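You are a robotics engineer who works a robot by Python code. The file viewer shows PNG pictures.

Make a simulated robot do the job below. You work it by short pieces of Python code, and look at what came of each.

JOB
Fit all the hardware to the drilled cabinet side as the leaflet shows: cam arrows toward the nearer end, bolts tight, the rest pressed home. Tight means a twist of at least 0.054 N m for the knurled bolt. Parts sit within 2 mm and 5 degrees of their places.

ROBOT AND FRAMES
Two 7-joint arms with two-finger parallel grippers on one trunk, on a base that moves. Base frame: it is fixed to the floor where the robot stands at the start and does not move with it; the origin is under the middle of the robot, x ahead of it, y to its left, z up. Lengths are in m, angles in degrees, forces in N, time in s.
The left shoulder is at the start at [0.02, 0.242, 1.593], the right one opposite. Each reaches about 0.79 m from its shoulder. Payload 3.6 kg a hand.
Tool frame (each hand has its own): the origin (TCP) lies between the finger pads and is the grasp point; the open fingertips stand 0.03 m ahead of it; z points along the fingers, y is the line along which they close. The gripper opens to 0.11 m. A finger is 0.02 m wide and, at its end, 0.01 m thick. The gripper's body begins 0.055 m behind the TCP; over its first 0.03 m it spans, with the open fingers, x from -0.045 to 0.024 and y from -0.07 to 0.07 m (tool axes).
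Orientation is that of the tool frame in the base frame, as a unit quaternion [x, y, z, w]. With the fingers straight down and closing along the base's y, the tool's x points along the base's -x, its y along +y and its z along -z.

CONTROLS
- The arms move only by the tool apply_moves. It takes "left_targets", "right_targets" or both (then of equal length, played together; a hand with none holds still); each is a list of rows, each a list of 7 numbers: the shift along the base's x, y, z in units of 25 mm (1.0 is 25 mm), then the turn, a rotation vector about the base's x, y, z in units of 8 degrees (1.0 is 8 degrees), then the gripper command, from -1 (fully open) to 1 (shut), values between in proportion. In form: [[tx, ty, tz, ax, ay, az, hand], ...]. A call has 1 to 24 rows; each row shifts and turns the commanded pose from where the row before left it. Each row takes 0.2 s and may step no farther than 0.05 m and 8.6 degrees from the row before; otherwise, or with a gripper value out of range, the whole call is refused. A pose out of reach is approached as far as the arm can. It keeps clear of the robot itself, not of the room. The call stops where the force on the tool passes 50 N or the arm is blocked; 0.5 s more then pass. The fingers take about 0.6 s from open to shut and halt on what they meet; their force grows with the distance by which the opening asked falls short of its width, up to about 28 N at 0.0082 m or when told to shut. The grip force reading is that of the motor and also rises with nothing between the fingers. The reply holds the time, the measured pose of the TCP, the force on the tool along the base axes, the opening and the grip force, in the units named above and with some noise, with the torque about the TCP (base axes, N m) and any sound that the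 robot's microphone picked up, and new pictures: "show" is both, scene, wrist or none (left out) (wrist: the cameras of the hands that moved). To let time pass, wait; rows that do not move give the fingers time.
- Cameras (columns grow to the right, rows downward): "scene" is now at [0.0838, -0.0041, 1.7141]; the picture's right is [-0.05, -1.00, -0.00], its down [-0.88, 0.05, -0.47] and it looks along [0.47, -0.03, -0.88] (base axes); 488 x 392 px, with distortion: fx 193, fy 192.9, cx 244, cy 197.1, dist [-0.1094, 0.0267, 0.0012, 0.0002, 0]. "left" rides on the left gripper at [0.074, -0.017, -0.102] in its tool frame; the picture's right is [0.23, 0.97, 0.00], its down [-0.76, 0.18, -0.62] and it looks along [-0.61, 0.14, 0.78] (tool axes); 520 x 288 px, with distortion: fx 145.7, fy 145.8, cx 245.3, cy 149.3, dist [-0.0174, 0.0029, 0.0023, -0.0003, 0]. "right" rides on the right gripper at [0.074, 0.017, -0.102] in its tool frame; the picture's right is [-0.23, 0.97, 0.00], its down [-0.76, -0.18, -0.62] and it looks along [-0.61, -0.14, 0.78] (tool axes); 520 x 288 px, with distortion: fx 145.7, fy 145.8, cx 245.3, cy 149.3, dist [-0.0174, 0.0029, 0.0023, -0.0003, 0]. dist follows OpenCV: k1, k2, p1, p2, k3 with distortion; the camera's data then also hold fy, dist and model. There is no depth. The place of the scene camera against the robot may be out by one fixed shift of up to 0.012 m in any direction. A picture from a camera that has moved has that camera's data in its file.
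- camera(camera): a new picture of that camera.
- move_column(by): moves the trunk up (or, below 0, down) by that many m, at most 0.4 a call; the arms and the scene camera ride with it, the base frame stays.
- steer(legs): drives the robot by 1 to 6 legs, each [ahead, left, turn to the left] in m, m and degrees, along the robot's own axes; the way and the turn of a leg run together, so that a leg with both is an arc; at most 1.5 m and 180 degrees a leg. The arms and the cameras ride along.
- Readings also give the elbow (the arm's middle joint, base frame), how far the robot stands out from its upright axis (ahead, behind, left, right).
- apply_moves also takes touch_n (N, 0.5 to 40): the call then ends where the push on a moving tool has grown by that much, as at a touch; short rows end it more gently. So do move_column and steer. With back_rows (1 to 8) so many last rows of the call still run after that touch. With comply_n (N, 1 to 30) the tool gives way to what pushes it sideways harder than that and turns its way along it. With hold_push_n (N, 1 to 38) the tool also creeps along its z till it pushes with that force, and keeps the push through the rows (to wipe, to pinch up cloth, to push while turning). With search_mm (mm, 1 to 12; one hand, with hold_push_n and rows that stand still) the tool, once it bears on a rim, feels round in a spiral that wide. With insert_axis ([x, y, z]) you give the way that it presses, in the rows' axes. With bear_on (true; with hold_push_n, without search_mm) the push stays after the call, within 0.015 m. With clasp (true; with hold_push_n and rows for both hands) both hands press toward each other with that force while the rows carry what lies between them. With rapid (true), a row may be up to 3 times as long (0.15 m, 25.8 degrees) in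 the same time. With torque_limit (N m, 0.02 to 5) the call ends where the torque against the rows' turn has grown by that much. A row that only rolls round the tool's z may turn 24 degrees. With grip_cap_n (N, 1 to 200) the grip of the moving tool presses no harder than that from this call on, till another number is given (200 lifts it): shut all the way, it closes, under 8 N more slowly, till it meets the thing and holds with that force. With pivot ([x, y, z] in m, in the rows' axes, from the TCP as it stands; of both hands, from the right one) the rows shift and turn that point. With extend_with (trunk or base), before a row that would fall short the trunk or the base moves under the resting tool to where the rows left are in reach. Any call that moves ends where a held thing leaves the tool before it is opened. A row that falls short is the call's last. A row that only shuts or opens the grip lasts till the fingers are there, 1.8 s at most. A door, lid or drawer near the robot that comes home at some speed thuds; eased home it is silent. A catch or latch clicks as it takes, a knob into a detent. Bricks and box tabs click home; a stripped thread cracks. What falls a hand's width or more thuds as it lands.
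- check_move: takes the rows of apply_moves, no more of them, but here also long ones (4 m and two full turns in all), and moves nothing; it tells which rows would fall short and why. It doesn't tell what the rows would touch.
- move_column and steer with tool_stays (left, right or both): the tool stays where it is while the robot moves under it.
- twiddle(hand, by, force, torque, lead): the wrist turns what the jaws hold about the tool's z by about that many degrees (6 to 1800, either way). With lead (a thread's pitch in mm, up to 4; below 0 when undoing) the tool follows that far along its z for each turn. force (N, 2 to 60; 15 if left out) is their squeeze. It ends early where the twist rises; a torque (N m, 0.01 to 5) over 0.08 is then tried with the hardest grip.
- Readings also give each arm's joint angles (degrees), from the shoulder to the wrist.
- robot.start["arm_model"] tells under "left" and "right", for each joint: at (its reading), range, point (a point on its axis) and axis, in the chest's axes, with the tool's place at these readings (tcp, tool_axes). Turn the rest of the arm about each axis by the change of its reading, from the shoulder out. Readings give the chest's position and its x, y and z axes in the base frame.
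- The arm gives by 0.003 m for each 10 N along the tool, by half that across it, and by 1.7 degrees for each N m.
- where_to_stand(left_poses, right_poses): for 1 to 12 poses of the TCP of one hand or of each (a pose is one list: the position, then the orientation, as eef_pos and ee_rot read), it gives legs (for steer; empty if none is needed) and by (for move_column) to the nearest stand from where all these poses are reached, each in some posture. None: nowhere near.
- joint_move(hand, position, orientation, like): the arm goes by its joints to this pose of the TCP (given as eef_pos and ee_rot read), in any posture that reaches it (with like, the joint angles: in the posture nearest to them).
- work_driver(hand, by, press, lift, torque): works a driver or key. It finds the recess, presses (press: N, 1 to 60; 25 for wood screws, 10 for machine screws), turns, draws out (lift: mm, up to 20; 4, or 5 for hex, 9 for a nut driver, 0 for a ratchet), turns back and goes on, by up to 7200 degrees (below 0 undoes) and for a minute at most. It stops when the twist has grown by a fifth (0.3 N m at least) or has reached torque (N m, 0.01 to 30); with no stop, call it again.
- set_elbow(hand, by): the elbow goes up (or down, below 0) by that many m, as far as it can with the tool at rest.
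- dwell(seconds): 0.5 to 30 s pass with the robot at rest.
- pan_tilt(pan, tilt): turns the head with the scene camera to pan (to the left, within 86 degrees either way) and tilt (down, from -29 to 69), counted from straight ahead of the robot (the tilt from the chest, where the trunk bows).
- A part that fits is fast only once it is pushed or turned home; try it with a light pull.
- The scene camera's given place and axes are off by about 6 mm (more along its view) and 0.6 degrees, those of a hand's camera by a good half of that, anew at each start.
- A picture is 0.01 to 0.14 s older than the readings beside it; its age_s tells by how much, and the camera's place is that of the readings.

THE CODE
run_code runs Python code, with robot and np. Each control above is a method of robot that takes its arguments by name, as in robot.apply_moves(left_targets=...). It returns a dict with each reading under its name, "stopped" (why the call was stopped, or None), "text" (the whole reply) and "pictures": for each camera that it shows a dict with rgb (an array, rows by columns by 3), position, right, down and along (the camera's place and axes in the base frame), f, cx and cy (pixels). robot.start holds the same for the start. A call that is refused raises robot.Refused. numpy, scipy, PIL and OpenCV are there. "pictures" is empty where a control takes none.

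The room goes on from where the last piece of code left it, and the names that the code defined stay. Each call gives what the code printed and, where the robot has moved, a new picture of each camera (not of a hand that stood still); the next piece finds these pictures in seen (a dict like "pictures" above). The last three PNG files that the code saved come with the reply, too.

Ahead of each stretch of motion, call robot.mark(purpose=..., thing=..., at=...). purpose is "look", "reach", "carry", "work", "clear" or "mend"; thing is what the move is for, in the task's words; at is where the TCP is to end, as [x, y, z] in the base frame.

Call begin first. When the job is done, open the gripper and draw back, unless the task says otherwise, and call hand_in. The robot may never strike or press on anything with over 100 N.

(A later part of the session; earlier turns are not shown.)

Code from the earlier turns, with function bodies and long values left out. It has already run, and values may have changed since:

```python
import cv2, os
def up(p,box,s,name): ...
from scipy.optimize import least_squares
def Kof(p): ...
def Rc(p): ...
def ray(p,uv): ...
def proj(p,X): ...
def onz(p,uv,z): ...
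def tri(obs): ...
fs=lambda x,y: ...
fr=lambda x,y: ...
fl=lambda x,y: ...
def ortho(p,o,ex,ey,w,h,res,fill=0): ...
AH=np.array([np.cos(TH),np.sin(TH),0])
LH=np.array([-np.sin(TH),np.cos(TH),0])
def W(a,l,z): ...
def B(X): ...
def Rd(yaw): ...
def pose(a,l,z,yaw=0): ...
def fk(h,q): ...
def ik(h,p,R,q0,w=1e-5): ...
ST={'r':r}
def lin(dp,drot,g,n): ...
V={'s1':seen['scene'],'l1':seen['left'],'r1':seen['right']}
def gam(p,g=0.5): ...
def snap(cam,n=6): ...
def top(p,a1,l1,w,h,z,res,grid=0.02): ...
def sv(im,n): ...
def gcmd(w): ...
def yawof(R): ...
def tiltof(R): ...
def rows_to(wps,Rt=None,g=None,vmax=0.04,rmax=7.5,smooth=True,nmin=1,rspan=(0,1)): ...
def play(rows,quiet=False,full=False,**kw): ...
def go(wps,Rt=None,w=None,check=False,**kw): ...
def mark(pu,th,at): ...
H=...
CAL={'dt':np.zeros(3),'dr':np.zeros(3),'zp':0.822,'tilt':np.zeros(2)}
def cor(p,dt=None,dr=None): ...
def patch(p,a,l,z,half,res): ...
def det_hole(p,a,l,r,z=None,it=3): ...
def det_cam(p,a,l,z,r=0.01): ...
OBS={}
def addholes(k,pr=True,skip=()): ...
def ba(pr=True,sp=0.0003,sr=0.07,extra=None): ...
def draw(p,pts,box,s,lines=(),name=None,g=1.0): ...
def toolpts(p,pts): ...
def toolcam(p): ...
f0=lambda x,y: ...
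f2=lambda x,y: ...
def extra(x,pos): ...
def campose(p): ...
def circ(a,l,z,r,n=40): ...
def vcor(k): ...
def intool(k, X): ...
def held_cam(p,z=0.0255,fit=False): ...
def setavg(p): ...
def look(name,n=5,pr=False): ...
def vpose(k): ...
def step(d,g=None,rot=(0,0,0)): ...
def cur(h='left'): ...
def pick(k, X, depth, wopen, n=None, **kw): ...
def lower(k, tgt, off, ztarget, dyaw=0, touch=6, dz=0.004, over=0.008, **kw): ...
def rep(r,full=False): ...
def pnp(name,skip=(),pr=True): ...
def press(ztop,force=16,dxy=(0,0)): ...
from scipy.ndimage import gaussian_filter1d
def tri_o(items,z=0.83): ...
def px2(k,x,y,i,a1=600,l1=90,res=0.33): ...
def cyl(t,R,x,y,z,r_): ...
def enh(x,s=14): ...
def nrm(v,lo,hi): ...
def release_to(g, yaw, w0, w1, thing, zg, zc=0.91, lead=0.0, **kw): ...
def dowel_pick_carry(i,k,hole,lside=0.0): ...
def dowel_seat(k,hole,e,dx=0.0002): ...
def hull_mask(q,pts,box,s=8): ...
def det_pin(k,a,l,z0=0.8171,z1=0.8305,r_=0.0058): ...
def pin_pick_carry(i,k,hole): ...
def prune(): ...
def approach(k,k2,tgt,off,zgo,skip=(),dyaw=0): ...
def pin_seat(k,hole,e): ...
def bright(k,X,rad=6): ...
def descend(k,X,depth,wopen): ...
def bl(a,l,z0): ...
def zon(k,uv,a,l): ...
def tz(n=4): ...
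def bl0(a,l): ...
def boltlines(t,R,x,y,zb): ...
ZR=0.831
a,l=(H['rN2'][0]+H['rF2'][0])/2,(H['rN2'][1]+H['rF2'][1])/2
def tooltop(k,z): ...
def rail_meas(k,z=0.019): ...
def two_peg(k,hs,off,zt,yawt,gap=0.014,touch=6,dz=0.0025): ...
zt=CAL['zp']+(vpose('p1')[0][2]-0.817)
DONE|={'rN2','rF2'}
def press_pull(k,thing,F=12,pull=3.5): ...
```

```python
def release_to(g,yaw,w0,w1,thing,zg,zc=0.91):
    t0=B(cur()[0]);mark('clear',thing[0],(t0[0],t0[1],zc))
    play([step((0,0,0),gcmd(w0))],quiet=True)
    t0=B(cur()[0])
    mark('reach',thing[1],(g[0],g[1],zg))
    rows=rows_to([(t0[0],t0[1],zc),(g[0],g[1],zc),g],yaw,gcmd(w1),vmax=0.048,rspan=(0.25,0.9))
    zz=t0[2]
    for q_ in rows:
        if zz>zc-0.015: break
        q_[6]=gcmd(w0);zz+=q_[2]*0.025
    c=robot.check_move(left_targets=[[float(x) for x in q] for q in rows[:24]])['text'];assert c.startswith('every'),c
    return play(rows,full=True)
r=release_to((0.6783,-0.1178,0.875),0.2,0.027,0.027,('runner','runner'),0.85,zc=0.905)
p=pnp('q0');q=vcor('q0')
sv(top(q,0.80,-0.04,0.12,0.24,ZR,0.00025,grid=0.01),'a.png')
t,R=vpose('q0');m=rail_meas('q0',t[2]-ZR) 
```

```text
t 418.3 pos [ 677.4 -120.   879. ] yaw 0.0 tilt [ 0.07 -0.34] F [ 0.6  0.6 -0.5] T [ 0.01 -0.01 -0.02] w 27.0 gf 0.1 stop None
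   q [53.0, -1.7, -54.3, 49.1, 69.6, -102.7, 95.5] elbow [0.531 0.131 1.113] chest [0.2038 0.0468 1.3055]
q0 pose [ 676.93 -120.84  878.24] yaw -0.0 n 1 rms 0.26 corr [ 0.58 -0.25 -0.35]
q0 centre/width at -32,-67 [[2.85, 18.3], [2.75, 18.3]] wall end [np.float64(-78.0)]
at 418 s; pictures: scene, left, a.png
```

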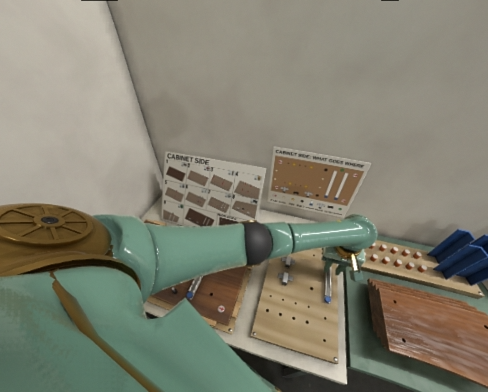

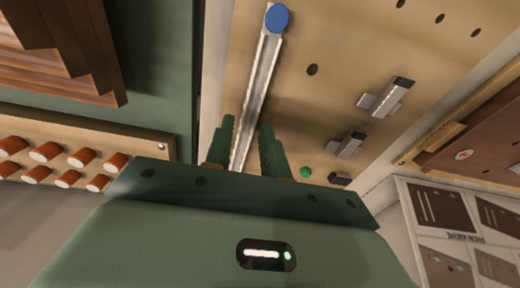

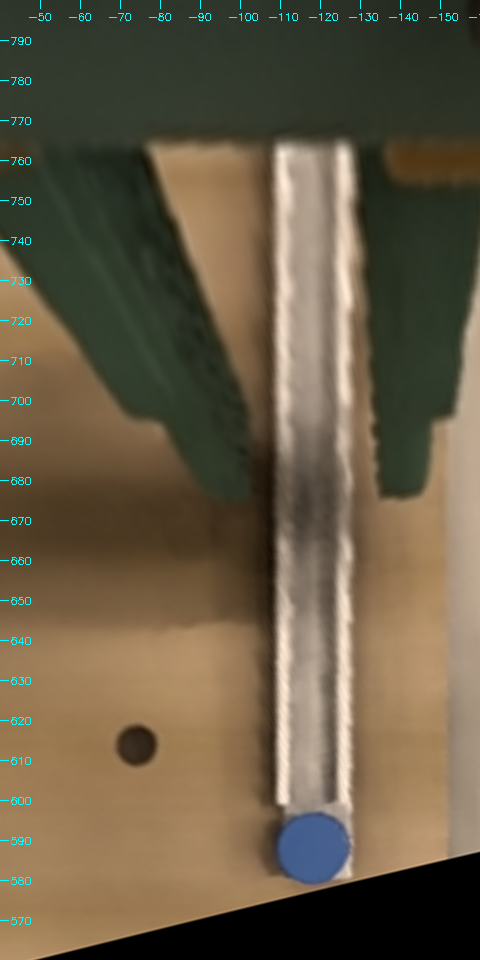

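```python
r=pick('q0',W(0.6784,-0.1181,ZR),0.011,0.026)
p=pnp('q1');assert 0.015<r['left_width']<0.019
t0=B(cur()[0]);a,l=(H['rN1'][0]+H['rF1'][0])/2,(H['rN1'][1]+H['rF1'][1])/2
mark('carry','runner',(a,l,0.856))
r=go([(t0[0],t0[1],0.905),(a+0.005,l-0.015,0.905),(a,l,0.877)],0.2,check=True,full=True,vmax=0.045)
p=pnp('q2',skip=('rN1','rF1'));rail_meas('q1');m=rail_meas('q2')
sv(np.hstack([top(tooltop(k,0.019),0.06,0.03,0.06,0.16,-0.019,0.0002,grid=0.01) for k in ('q1','q2')]),'a.png')
```

```text
shift [  1.4501   2.8542 -28.2423]
t 420.0 pos [ 680.2 -115.3  850. ] yaw 0.0 tilt [-0.04 -0.36] F [ 0.3 -0.6 -0.8] T [-0.05  0.02  0.03] w 17.1 gf 27.7 stop None
   >> left_mean force: [-0.09, -0.4, -0.32]
q1 pose [ 679.35 -115.95  849.17] yaw -0.0 n 0 rms 0.00 corr [0. 0. 0.]
t 423.2 pos [562.5 238.1 879.3] yaw 0.5 tilt [ 0.25 -0.07] F [0.2 0.3 0.1] T [0.03 0.02 0.03] w 17.1 gf 28.1 stop None
   q [3.4, 62.8, -36.7, 123.5, 74.5, -94.2, 100.0] elbow [0.452 0.497 1.145] chest [0.2038 0.0469 1.3047]
q2 pose [562.82 238.1  878.82] yaw 0.5 n 2 rms 0.10 corr [ 0.39 -0.04 -0.57]
q1 centre/width at -32,-67 [[-0.1, 18.4], [-0.25, 18.7]] wall end [np.float64(-80.2)]
q2 centre/width at -32,-67 [[-0.3, 19.0], [-0.3, 19.0]] wall end [np.float64(-80.2)]
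at 423 s; pictures: scene, left, a.png
```

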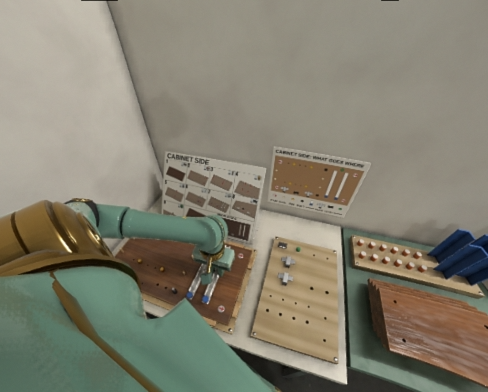

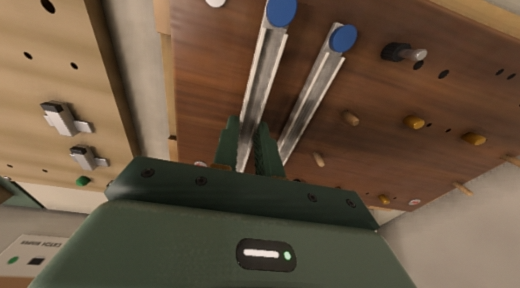

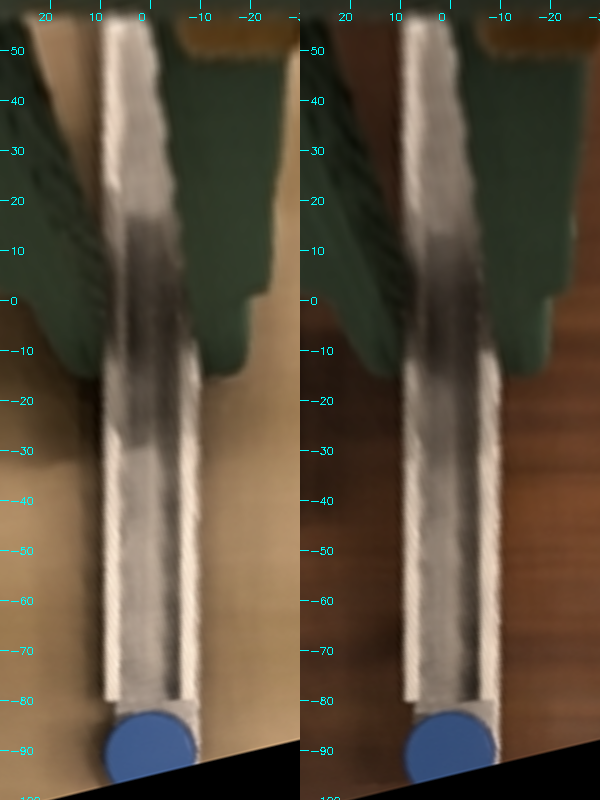

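```python
def det_blue(k,a,l,z,r_=0.0089):
    q=vcor(k)
    for i in range(3):
        im,aa,ll,ok=patch(q,a,l,z,r_+0.005,0.0002);n=im.shape[0]//2
        Bl=np.minimum(im[...,2],(im[...,2]-im[...,0])*2.5)
        ang=np.linspace(0,2*np.pi,72,endpoint=False);rs=np.arange(0.6*r_,r_+0.004,0.0001)
        prof=cv2.remap(Bl,(n-np.outer(np.sin(ang),rs)/0.0002).astype(np.float32),(n-np.outer(np.cos(ang),rs)/0.0002).astype(np.float32),cv2.INTER_LINEAR)
        re=rs[gaussian_filter1d(prof,4,axis=1,order=1).argmin(1)];pa=a+re*np.cos(ang);pl=l+re*np.sin(ang)
        s=least_squares(lambda x:(np.hypot(pa-x[0],pl-x[1])-x[2])*1000,[a,l,r_],loss='cauchy',f_scale=0.2,x_scale=1e-3);a,l,rf=s.x
    return np.array([a,l,rf])*1e3,ok
print('rail1 blue seen now',det_blue('q2',0.473,0.2965,0.8366))
print('tray',det_blue('q0',0.588,-0.118,0.831), det_blue('p2',0.588,-0.118,0.831))
print([n for k,n in OBS if k=='q2'])
sv(top(vcor('q2'),0.53,0.32,0.11,0.08,0.8366,0.0001,grid=0.005),'a.png')
```

```text
rail1 blue seen now (array([472.8626, 296.0815,   9.3325]), np.True_)
tray (array([ 588.0448, -118.0668,    9.1381]), np.False_) (array([ 588.6698, -116.6669,    9.2635]), np.False_)
['plR2', 'pN2']
at 423 s; pictures: a.png
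```

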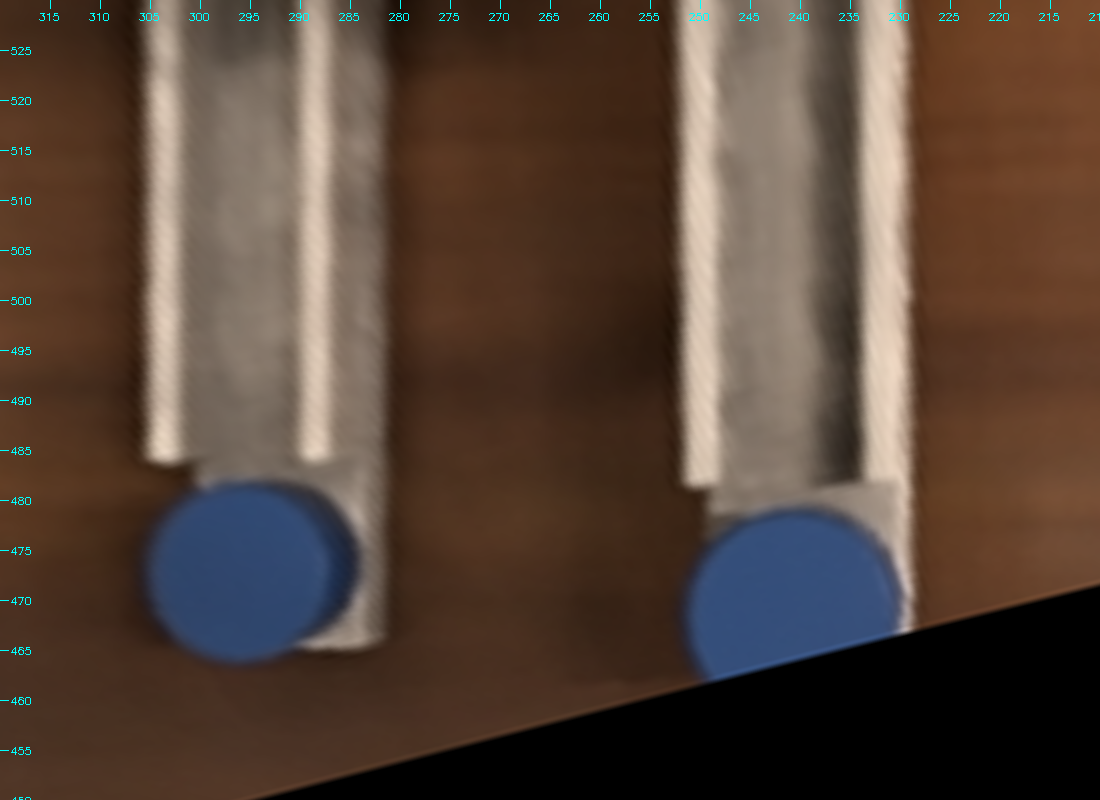

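```python
zt=CAL['zp']+(vpose('q1')[0][2]-0.817)
h=two_peg('q2',('rN1','rF1'),np.array([0.0006,0.0003,0.04]),zt,0.18)
rail_meas('q2c');print(det_blue('q2c',0.473,0.2965,0.8366))
```

```text
approach err [ 1.7863 -1.6816]
t 423.9 pos [565.1 237.1 867.8] yaw 0.0 tilt [0.11 0.02] F [ 0.6 -0.3 -0.3] T [ 0.   -0.03 -0.01] w 17.1 gf 28.0 stop None
q2b pose [565.26 236.93 866.93] yaw 0.1 n 2 rms 0.09 corr [-0.06  0.07 -0.08]
err [-0.5915 -0.544 ] dyaw 0.00 [0.2107 0.0513]
t 425.2 pos [564.3 234.6 866.3] yaw 0.0 tilt [ 0.02 -0.11] F [ 0.9 -0.5  1.8] T [ 0.02 -0.   -0.04] w 17.1 gf 28.2 stop touch in row 4 (
q2c pose [564.9  234.85 864.95] yaw 0.0 n 2 rms 0.10 corr [ 0.65  0.1  -0.17]
above seat 10.2 lateral [ 0.1408 -1.6278] yaw 0.00
q2c centre/width at -32,-67 [[-0.25, 18.9], [-0.25, 18.9]] wall end [np.float64(-80.2)]
(array([472.7688, 296.5907,   9.2546]), np.True_)
at 425 s; pictures: scene, left
```

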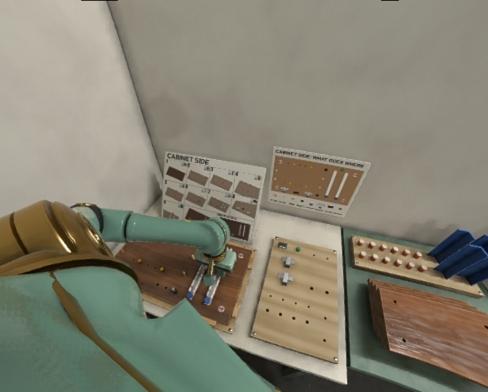

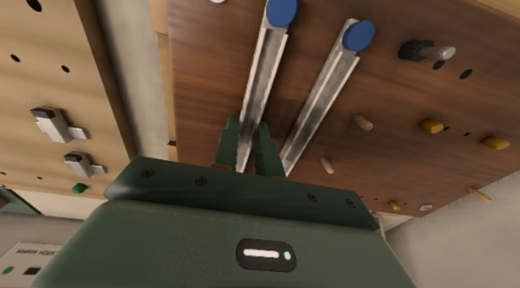

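```python
def retry(k,k2,hs,off,zt,touch=6,gain=0.9):
    tgt=np.mean([H[h][:2] for h in hs],0);t,R=vpose(k);err=(tgt-B(t+R.apply(off))[:2])*gain
    r=play([step((err[0],err[1],0.0008)),step((0,0,0))]+[step((0,0,-0.0025))]*int((t[2]-zt+0.008)/0.0025),touch_n=touch)
    p=pnp(k2,skip=hs);t,R=vpose(k2);print('above seat %.1f'%((t[2]-zt)*1e3),'lateral',(B(t+R.apply(off))[:2]-tgt)*1e3,'yaw %.2f'%yawof(R))
    return t[2]-zt
h=retry('q2c','q3',('rN1','rF1'),np.array([0.0006,0.0003,0.04]),zt)
rail_meas('q3');
```

```text
t 426.6 pos [566.4 235.2 865.7] yaw 0.0 tilt [ 0.02 -0.11] F [ 1.1 -0.3  1.8] T [ 0.    0.   -0.03] w 17.1 gf 28.2 stop touch in row 5 (
q3 pose [566.03 235.8  865.23] yaw 0.0 n 2 rms 0.06 corr [-0.13  0.41  0.32]
above seat 10.5 lateral [ 1.2477 -0.6454] yaw 0.03
q3 centre/width at -32,-67 [[-0.2, 18.8], [-0.25, 18.9]] wall end [np.float64(-80.2)]
at 427 s; pictures: scene
```

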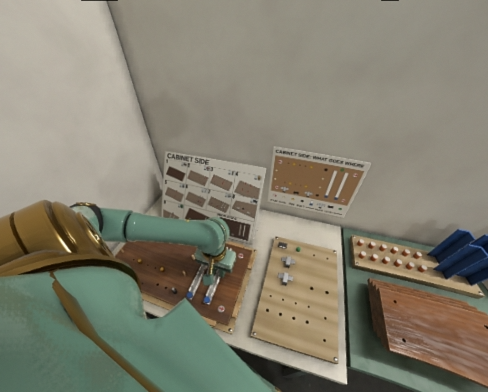

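```python
def slide(k,k2,hs,off,zt,F=5,gain=1.15,n=6):
    tgt=np.mean([H[h][:2] for h in hs],0);t,R=vpose(k);err=(tgt-B(t+R.apply(off))[:2])*gain
    r=play([step((err[0]/2,err[1]/2,0))]*2+[step((0,0,0))]*n,hold_push_n=F)
    p=pnp(k2,skip=hs);t,R=vpose(k2);print('above seat %.1f'%((t[2]-zt)*1e3),'lateral',(B(t+R.apply(off))[:2]-tgt)*1e3,'yaw %.2f'%yawof(R))
    return t[2]-zt
h=slide('q3','q4',('rN1','rF1'),np.array([0.0006,0.0003,0.04]),zt)
rail_meas('q4');
```

```text
t 428.4 pos [563.9 235.8 856.5] yaw 0.0 tilt [0. 0.] F [-1.2  0.3  5.1] T [-0.01  0.06  0.03] w 17.1 gf 27.9 stop None
   >> left_mean force: [-0.07, -0.36, 0.21]
q4 pose [564.43 236.53 856.12] yaw -0.0 n 2 rms 0.16 corr [ 0.4   0.11 -0.  ]
above seat 1.3 lateral [-0.3127  0.1107] yaw -0.02
q4 centre/width at -32,-67 [[-0.1, 18.8], [-0.15, 18.9]] wall end [np.float64(-80.2)]
at 428 s; pictures: scene, left
```

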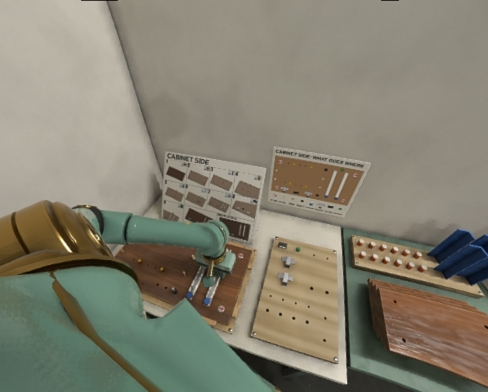

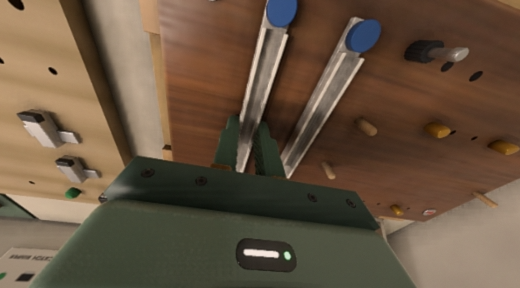

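```python
DONE|={'rN1','rF1'}
def press_pull(k,thing,F=12,pull=3.0,n=6):
    t0=B(cur()[0]);mark('work',thing,t0)
    r=play([step((0,0,0))]*n,hold_push_n=F);pnp(k+'p')
    up_=(r['left_force'][2]+pull)*0.00033
    r=play([step((0,0,up_/2))]*2+[step((0,0,0))]*3);pnp(k+'q')
    return r
r=press_pull('q4','runner',F=13)
```

```text
t 429.8 pos [563.5 237.1 856.8] yaw 0.0 tilt [0. 0.] F [-1.2 -2.  11.3] T [0.09 0.07 0.06] w 17.1 gf 27.6 stop None
   >> left_mean force: [-1.06, -1.42, 10.63] | heard: snap
q4p pose [564.08 236.11 855.44] yaw -0.0 n 2 rms 0.25 corr [ 0.37 -0.13 -0.33]
t 430.9 pos [563.5 237.1 856.8] yaw 0.0 tilt [0. 0.] F [-0.2 -3.3  0.2] T [ 0.07 -0.    0.01] w 17.1 gf 28.0 stop None
   >> left_mean force: [-0.51, -2.83, 0.49]
q4q pose [564.06 236.11 855.44] yaw -0.0 n 2 rms 0.24 corr [ 0.32 -0.15 -0.33]
at 431 s; pictures: scene
```

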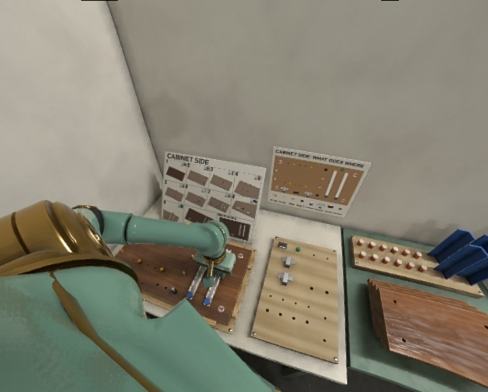

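```python
r=play([step((0,0,0.0013))]+[step((0,0,0))]*3);pnp('q5')
sv(np.hstack([top(vcor(k),0.78,0.085,0.11,0.20,0.831,0.00025,grid=0.01) for k in ('d0','p0','q0')]),'a.png')
sv(np.hstack([top(vcor(k),0.78,0.085,0.11,0.20,0.831,0.00025,grid=0.01) for k in ('q2','l2','n4')]),'b.png')
```

```text
t 431.8 pos [563.5 237.1 856.8] yaw 0.0 tilt [0. 0.] F [ 1.2 -3.5 -5. ] T [ 0.04 -0.03  0.01] w 17.1 gf 27.8 stop None
   >> left_mean force: [-0.41, -4.3, -4.97]
q5 pose [564.05 236.14 855.42] yaw -0.0 n 2 rms 0.23 corr [ 0.33 -0.16 -0.34]
at 432 s; pictures: scene, a.png, b.png
```

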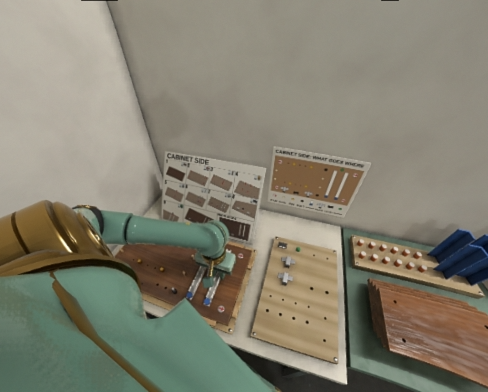

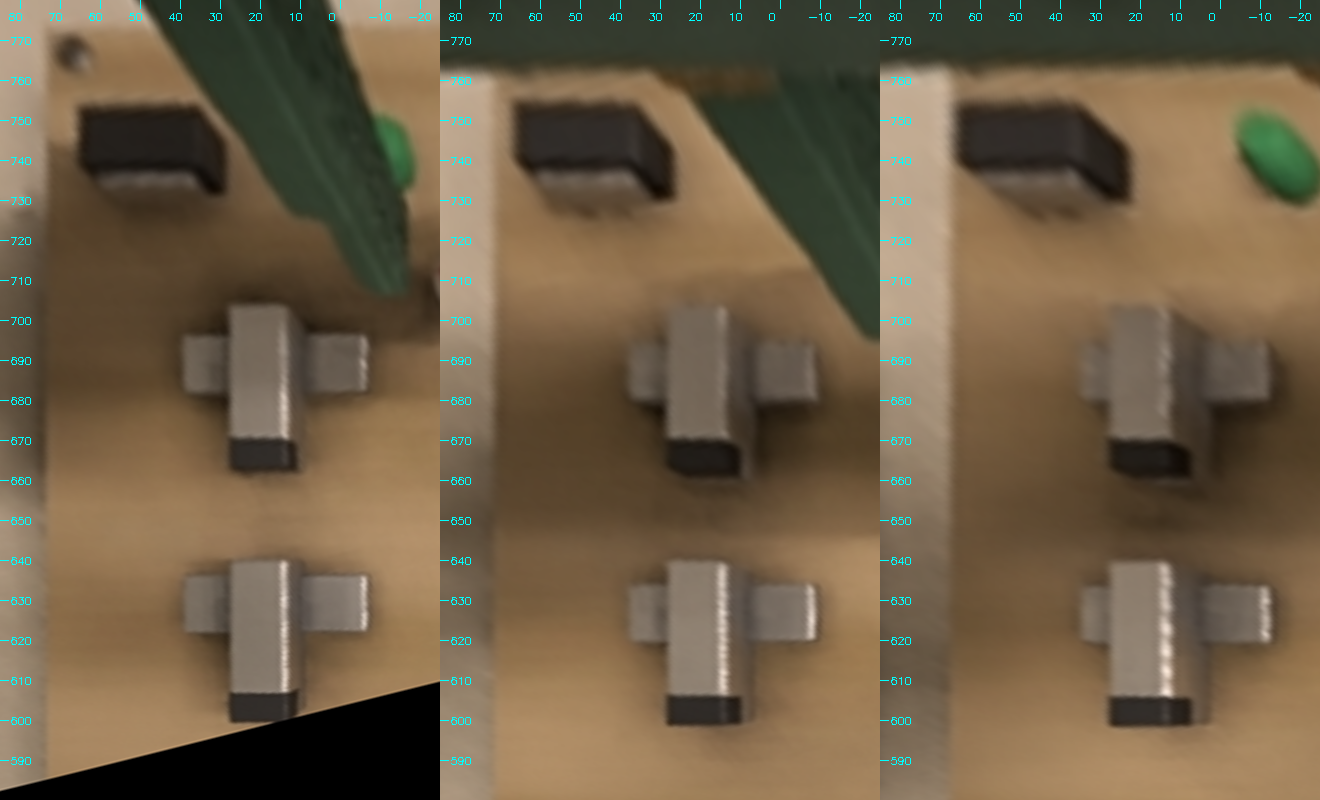

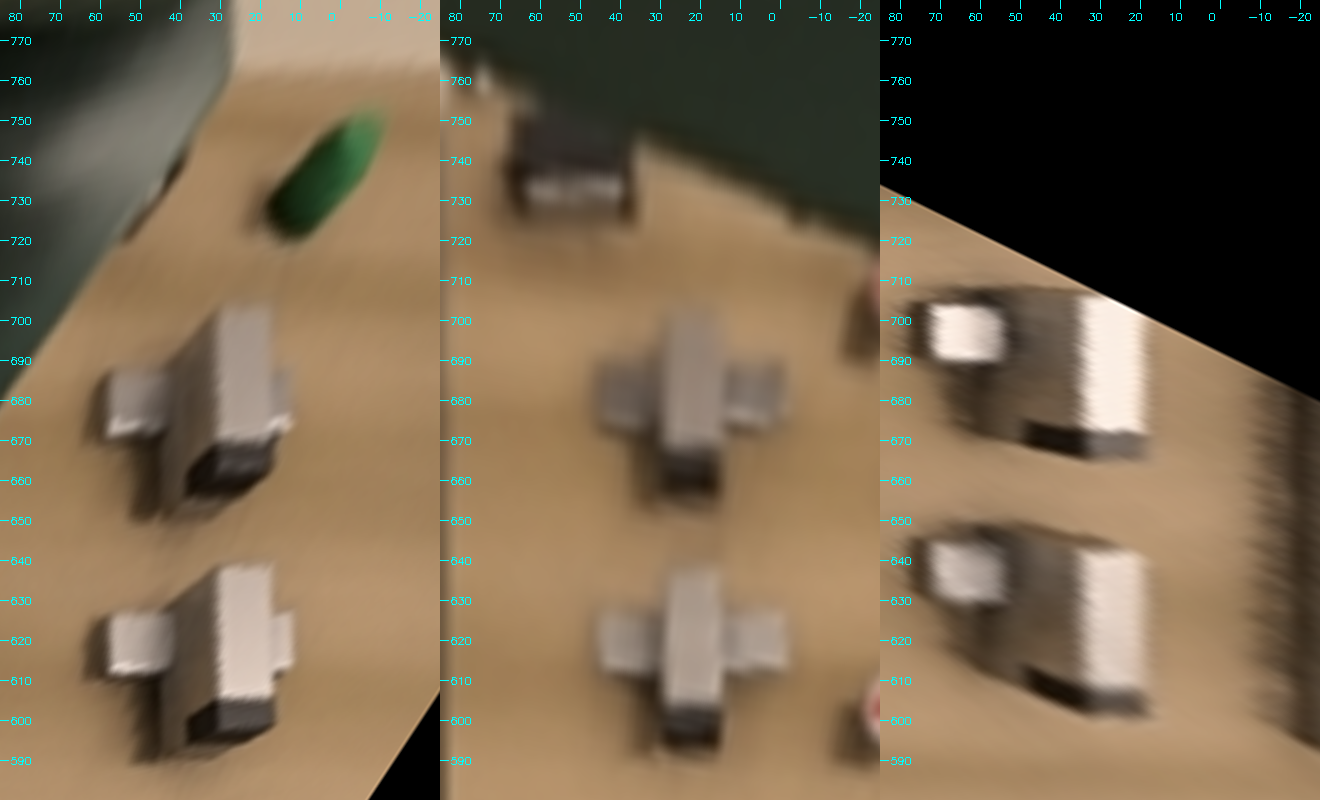

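```python
PL=[(0.6288,0.0213),(0.6931,0.0213)];ZPL=0.8295
r=release_to((PL[0][0],PL[0][1],0.873),0.2,0.027,0.024,('runner','hinge plate'),0.8515,zc=0.905)
p=pnp('s0');q=vcor('s0')
sv(np.hstack([top(q,0.71,0.06,0.08,0.13,z,0.00015,grid=0.01) for z in (ZPL,0.820)]),'a.png')
```

```text
t 435.3 pos [628.1  22.  873.4] yaw 0.0 tilt [0. 0.] F [-0.5 -0.2 -0.4] T [-0.01  0.02  0.03] w 23.9 gf 0.0 stop None
   q [34.6, 24.1, -51.1, 92.7, 77.5, -116.7, 110.1] elbow [0.517 0.29  1.063] chest [0.2028 0.0476 1.3054]
s0 pose [628.32  21.23 872.54] yaw -0.0 n 0 rms 0.00 corr [0. 0. 0.]
at 435 s; pictures: scene, left, a.png
```

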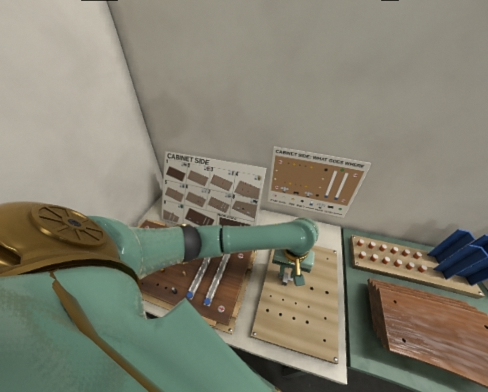

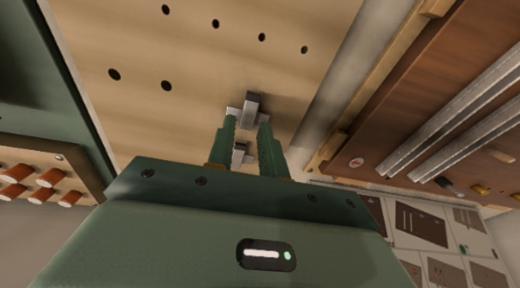

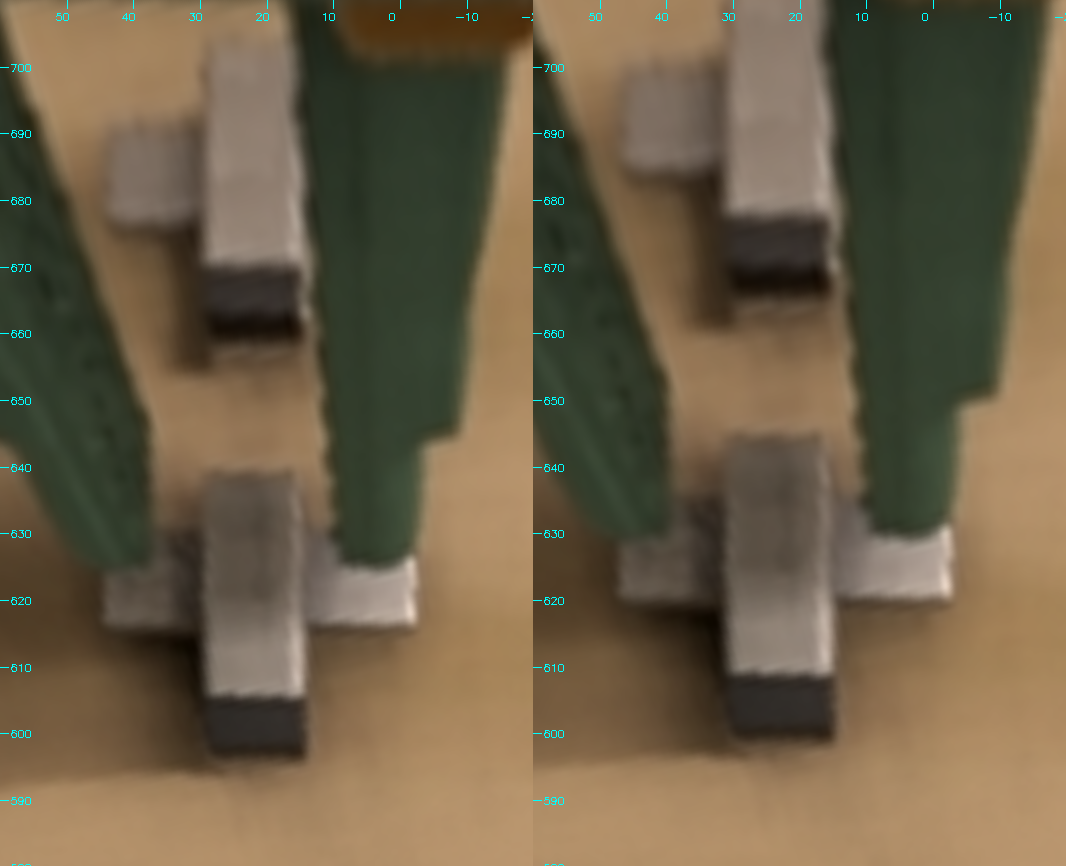

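```python
r=pick('s0',W(0.6280,0.0219,ZPL),0.0075,0.023)
p=pnp('s1');assert 0.012<r['left_width']<0.016
t0=B(cur()[0]);a,l=np.mean([H['plL1'][:2],H['plL2'][:2]],0)
mark('carry','hinge plate',(a,l,0.858))
r=go([(t0[0],t0[1],0.895),(0.612,0.085,0.915)],0.2,vmax=0.04)
p=pnp('s2');q=vcor('s2')
for l_ in (0.006,0.038):
    d=det_hole(q,0.628,l_,0.0042,z=0.817);print(d and (d['a'],d['l'],d['r']))
zt1=vpose('s1')[0][2]
sv(np.hstack([top(q,0.71,0.06,0.08,0.13,z,0.0002,grid=0.01) for z in (0.817,ZPL)]+[top(tooltop(k,0),0.04,0.03,0.06,0.13,-(zt1-ZPL),0.0002,grid=0.01) for k in ('s1','s2')]),'a.png')
```

```text
shift [ -0.3492   0.6744 -20.5374]
t 436.7 pos [627.4  22.4 854.9] yaw 0.5 tilt [0.09 0.14] F [-0.2  0.7  0.6] T [0.01 0.03 0.  ] w 13.8 gf 28.2 stop None
   >> left_mean force: [0.37, 0.15, 0.51]
s1 pose [627.53  22.07 853.48] yaw 0.4 n 0 rms 0.00 corr [0. 0. 0.]
t 438.0 pos [610.5  85.3 914.9] yaw -0.1 tilt [-0.07 -0.25] F [ 0.4 -0.  -0.2] T [0.03 0.04 0.  ] w 13.8 gf 28.2 stop None
s2 pose [610.84  85.41 913.59] yaw -0.1 n 0 rms 0.00 corr [0. 0. 0.]
(np.float64(0.6269341078163456), np.float64(0.006778933883578344), np.float64(0.004441400178990888))
(np.float64(0.6267834608199391), np.float64(0.03855401139631953), np.float64(0.004496542245326406))
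at 438 s; pictures: scene, left, a.png
```

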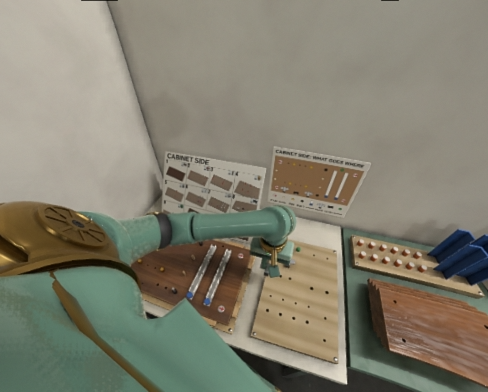

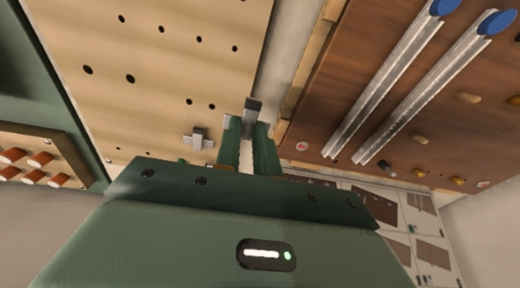

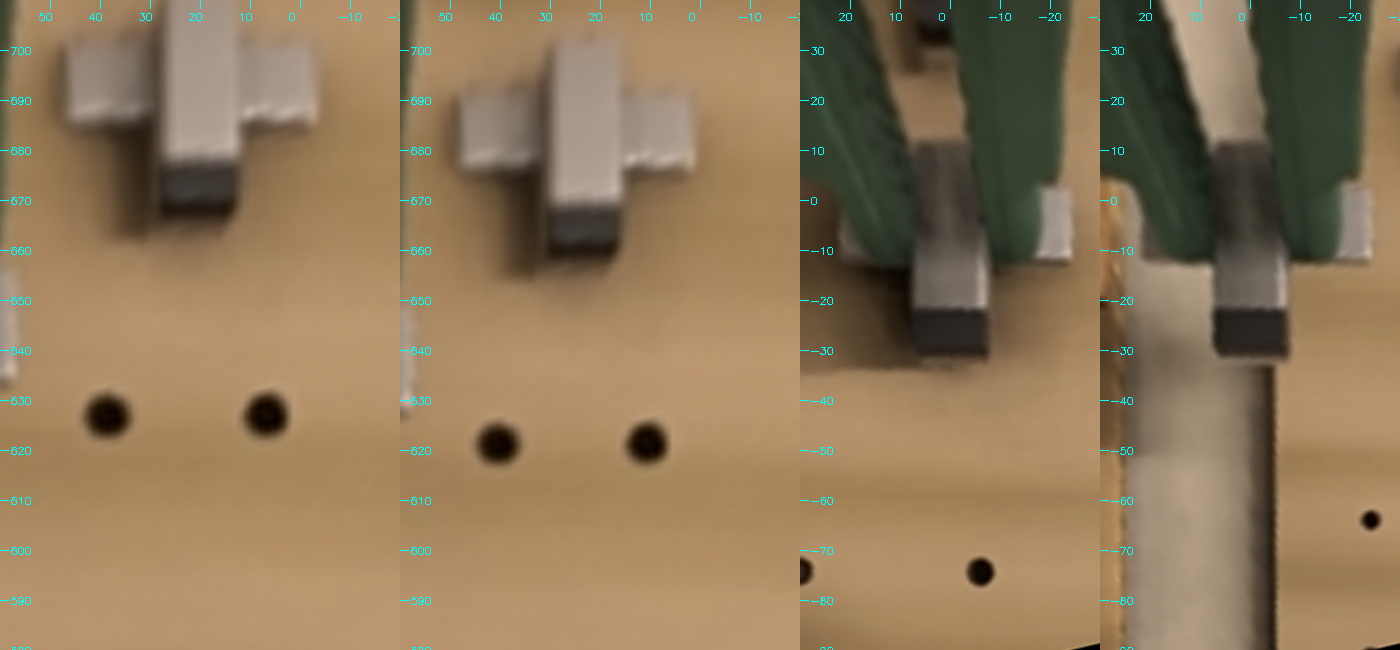

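```python
r=go([(a+0.01,l-0.02,0.92),(a,l,0.882)],0.25,check=True,full=True,vmax=0.048)
p=pnp('s3',skip=('plL1','plL2'));q=vcor('s3')
sv(np.hstack([top(tooltop(k,0),0.04,0.03,0.06,0.10,-(zt1-ZPL),0.00015,grid=0.01) for k in ('s2','s3')]),'a.png')
```

```text
t 441.2 pos [471.3 551.  882.6] yaw 0.5 tilt [0.4  0.32] F [-0.5 -0.4 -0.4] T [ 0.02  0.01 -0.01] w 13.8 gf 27.9 stop None
   q [-2.2, 106.2, -82.3, 107.9, 35.2, -3.2, 83.1] elbow [0.455 0.538 1.362] chest [0.2038 0.0468 1.3048]
s3 pose [471.97 551.54 882.54] yaw 0.5 n 6 rms 0.05 corr [0.15 0.05 0.17]
at 441 s; pictures: scene, left, a.png
```

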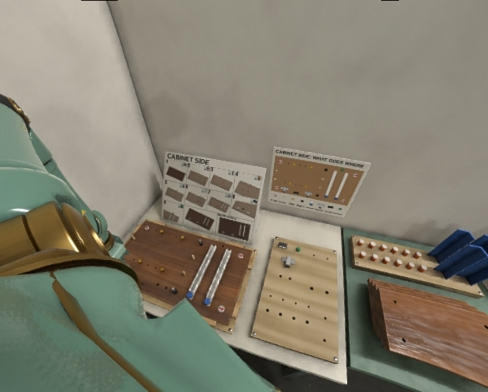

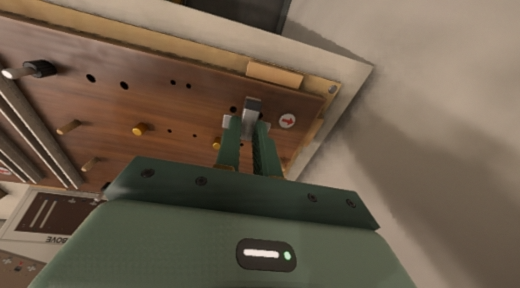

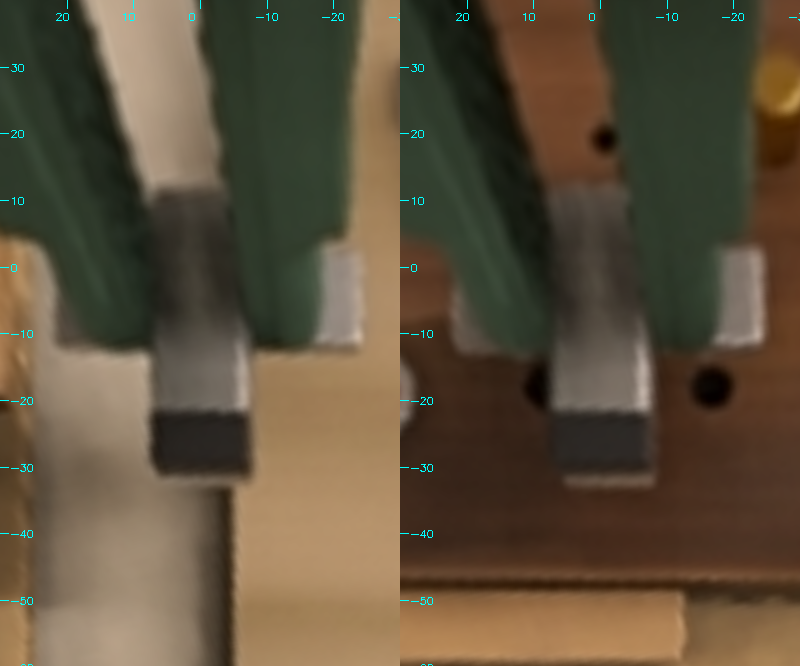

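```python
zt=CAL['zp']+(zt1-0.817);off=np.array([-0.0001,0.0002,0.042])
h=two_peg('s3',('plL1','plL2'),off,zt,0.25);print(ST['r']['left_joint angles'])
sv(np.hstack([top(tooltop(k,0),0.04,0.03,0.06,0.10,-(zt1-ZPL),0.00015,grid=0.01) for k in ('s3b','s3c')]),'a.png')
```

```text
approach err [-2.2578 -0.2946]
t 442.0 pos [468.5 550.7 875.6] yaw 0.4 tilt [-0.18 -0.27] F [-1.4  0.6 -0.5] T [-0.02 -0.01  0.01] w 13.8 gf 28.2 stop None
s3b pose [469.92 550.93 874.63] yaw 0.5 n 6 rms 0.07 corr [ 0.43  0.17 -0.3 ]
err [-0.1407  0.497 ] dyaw -0.23 [-0.0788 -0.2516]
t 444.1 pos [468.7 552.6 860.9] yaw -0.1 tilt [-0.09 -0.14] F [-0.7 -1.5 -0.5] T [ 0.03 -0.06  0.01] w 13.8 gf 27.5 stop touch in row 8 (
   >> heard: snap
s3c pose [469.3  551.37 859.86] yaw -0.0 n 6 rms 0.06 corr [-0.1  -0.49 -0.51]
above seat 0.8 lateral [-0.5087  0.0045] yaw -0.04
[-3.0, 102.0, -81.7, 104.3, 35.1, -3.0, 82.2]
at 444 s; pictures: scene, left, a.png
```

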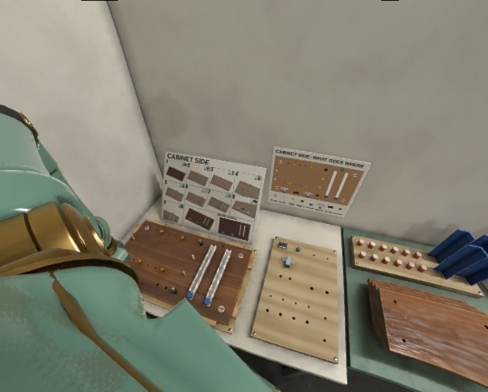

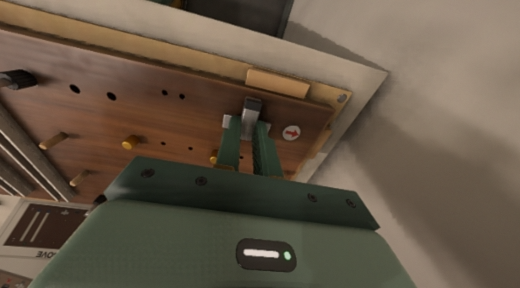

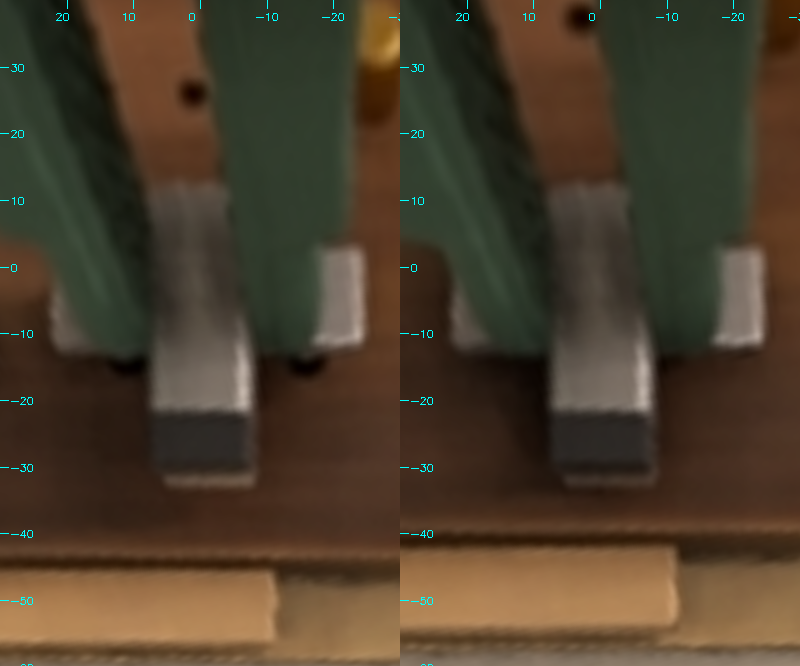

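```python
DONE|={'plL1','plL2'}
def press_pull(k,thing,F=12,pull=3.5,n=6):
    t0=B(cur()[0]);mark('work',thing,t0)
    r=play([step((0,0,0))]*n,hold_push_n=F);pnp(k+'p')
    up_=(r['left_force'][2]+pull)*0.00036+0.0003
    r=play([step((0,0,up_/2))]*2+[step((0,0,0))]*3);pnp(k+'q')
    fz=r['left_mean force'][2];dz=vpose(k+'q')[0][2]-vpose(k+'p')[0][2];print('pull',fz,'rise %.2f'%(dz*1e3))
    return fz<-2 and dz<0.0006
ok=press_pull('s4','hinge plate')
if ok:
    r=release_to((0.6915,0.0219,0.873),0.2,0.024,0.024,('hinge plate','hinge plate'),0.852,zc=0.915)
    p=pnp('t0');q=vcor('t0')
    sv(np.hstack([top(q,0.77,0.08,0.11,0.13,z,0.00018,grid=0.01) for z in (ZPL,0.820)]),'a.png')
```

```text
t 445.4 pos [468.6 552.5 860.9] yaw -0.1 tilt [-0.11 -0.02] F [-0.6 -0.4 11.8] T [-0.06  0.03 -0.01] w 13.8 gf 27.7 stop None
   >> left_mean force: [-0.86, 0.09, 10.59]
s4p pose [469.26 551.33 859.92] yaw -0.0 n 6 rms 0.07 corr [-0.09 -0.52 -0.43]
t 446.5 pos [468.6 552.5 860.9] yaw -0.1 tilt [-0.09 -0.14] F [ 1.3  0.1 -4.4] T [ 0.01 -0.06 -0.01] w 13.8 gf 28.0 stop None
   >> left_mean force: [1.32, -0.38, -4.67]
s4q pose [469.27 551.37 859.86] yaw -0.0 n 6 rms 0.06 corr [-0.08 -0.47 -0.54]
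pull -4.67 rise -0.05
t 452.3 pos [689.8  21.7 876.2] yaw 0.3 tilt [0. 0.] F [-0.5  0.4  0.3] T [-0.05 -0.01  0.03] w 24.1 gf 0.0 stop None
   q [39.2, 20.7, -45.5, 79.7, 76.1, -114.6, 98.6] elbow [0.53  0.266 1.074] chest [0.2038 0.0462 1.3041]
t0 pose [689.52  21.51 875.32] yaw 0.2 n 0 rms 0.00 corr [0. 0. 0.]
at 452 s; pictures: scene, left, a.png
```

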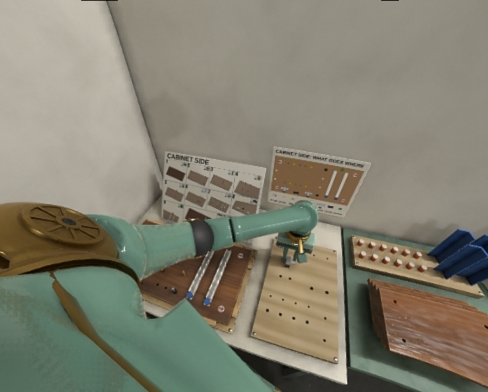

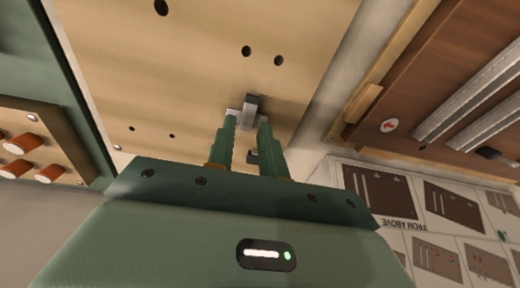

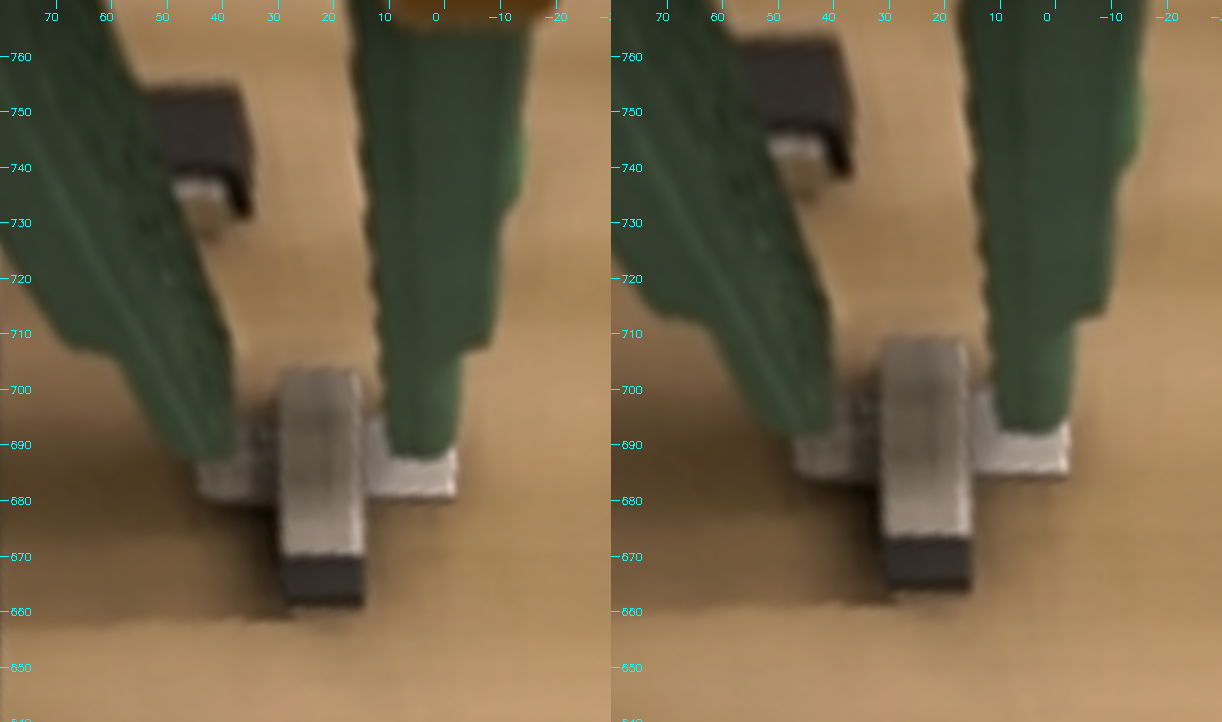

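```python
r=pick('t0',W(0.6921,0.0219,ZPL),0.0075,0.023)
p=pnp('t1');assert 0.012<r['left_width']<0.016;zt1=vpose('t1')[0][2]
t0=B(cur()[0]);a,l=np.mean([H['plR1'][:2],H['plR2'][:2]],0)
mark('carry','hinge plate',(a,l,0.858))
r=go([(t0[0],t0[1],0.915),(a+0.012,l-0.005,0.925),(a,l,0.882)],0.25,check=True,full=True,vmax=0.048)
p=pnp('t2',skip=('plR1','plR2'))
def plate_meas(k,z):
    im=ortho(tooltop(k,0),W(0.0,0.02,-z),-LH,-AH,0.04,0.04,0.0001).astype(float).mean(2)
    g=gaussian_filter1d(im[:,160:240].mean(1),3,order=1);b=-(170+g[170:260].argmin())/10;print(k,'boundary',b);return b/1e3
b=plate_meas('t2',zt1-ZPL);plate_meas('s3c',vpose('s1')[0][2]-ZPL)
sv(np.hstack([top(tooltop(k,0),0.04,0.03,0.06,0.10,-(zt1-ZPL),0.00015,grid=0.01) for k in ('t1','t2')]),'a.png')
```

```text
shift [  2.5743   0.3801 -23.3154]
t 453.7 pos [693.4  22.2 853.1] yaw 0.3 tilt [-0.02  0.11] F [-0.2 -0.2  0.1] T [ 0.    0.02 -0.01] w 13.7 gf 28.1 stop None
   >> left_mean force: [0.14, 0.28, 0.47]
t1 pose [693.28  21.83 852.02] yaw 0.2 n 0 rms 0.00 corr [0. 0. 0.]
t 457.1 pos [470.3 401.7 880.7] yaw 0.3 tilt [ 0.16 -0.2 ] F [-0.6 -0.9 -0.8] T [-0.04  0.01  0.  ] w 13.7 gf 27.7 stop None
   q [-19.6, 101.7, -53.2, 129.6, 34.4, -35.8, 108.7] elbow [0.477 0.53  1.33 ] chest [0.2052 0.0471 1.3008]
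t2 pose [470.06 401.39 880.02] yaw 0.3 n 4 rms 0.11 corr [-0.03  0.13  0.02]
t2 boundary -22.3
s3c boundary -21.6
at 457 s; pictures: scene, left, a.png
```

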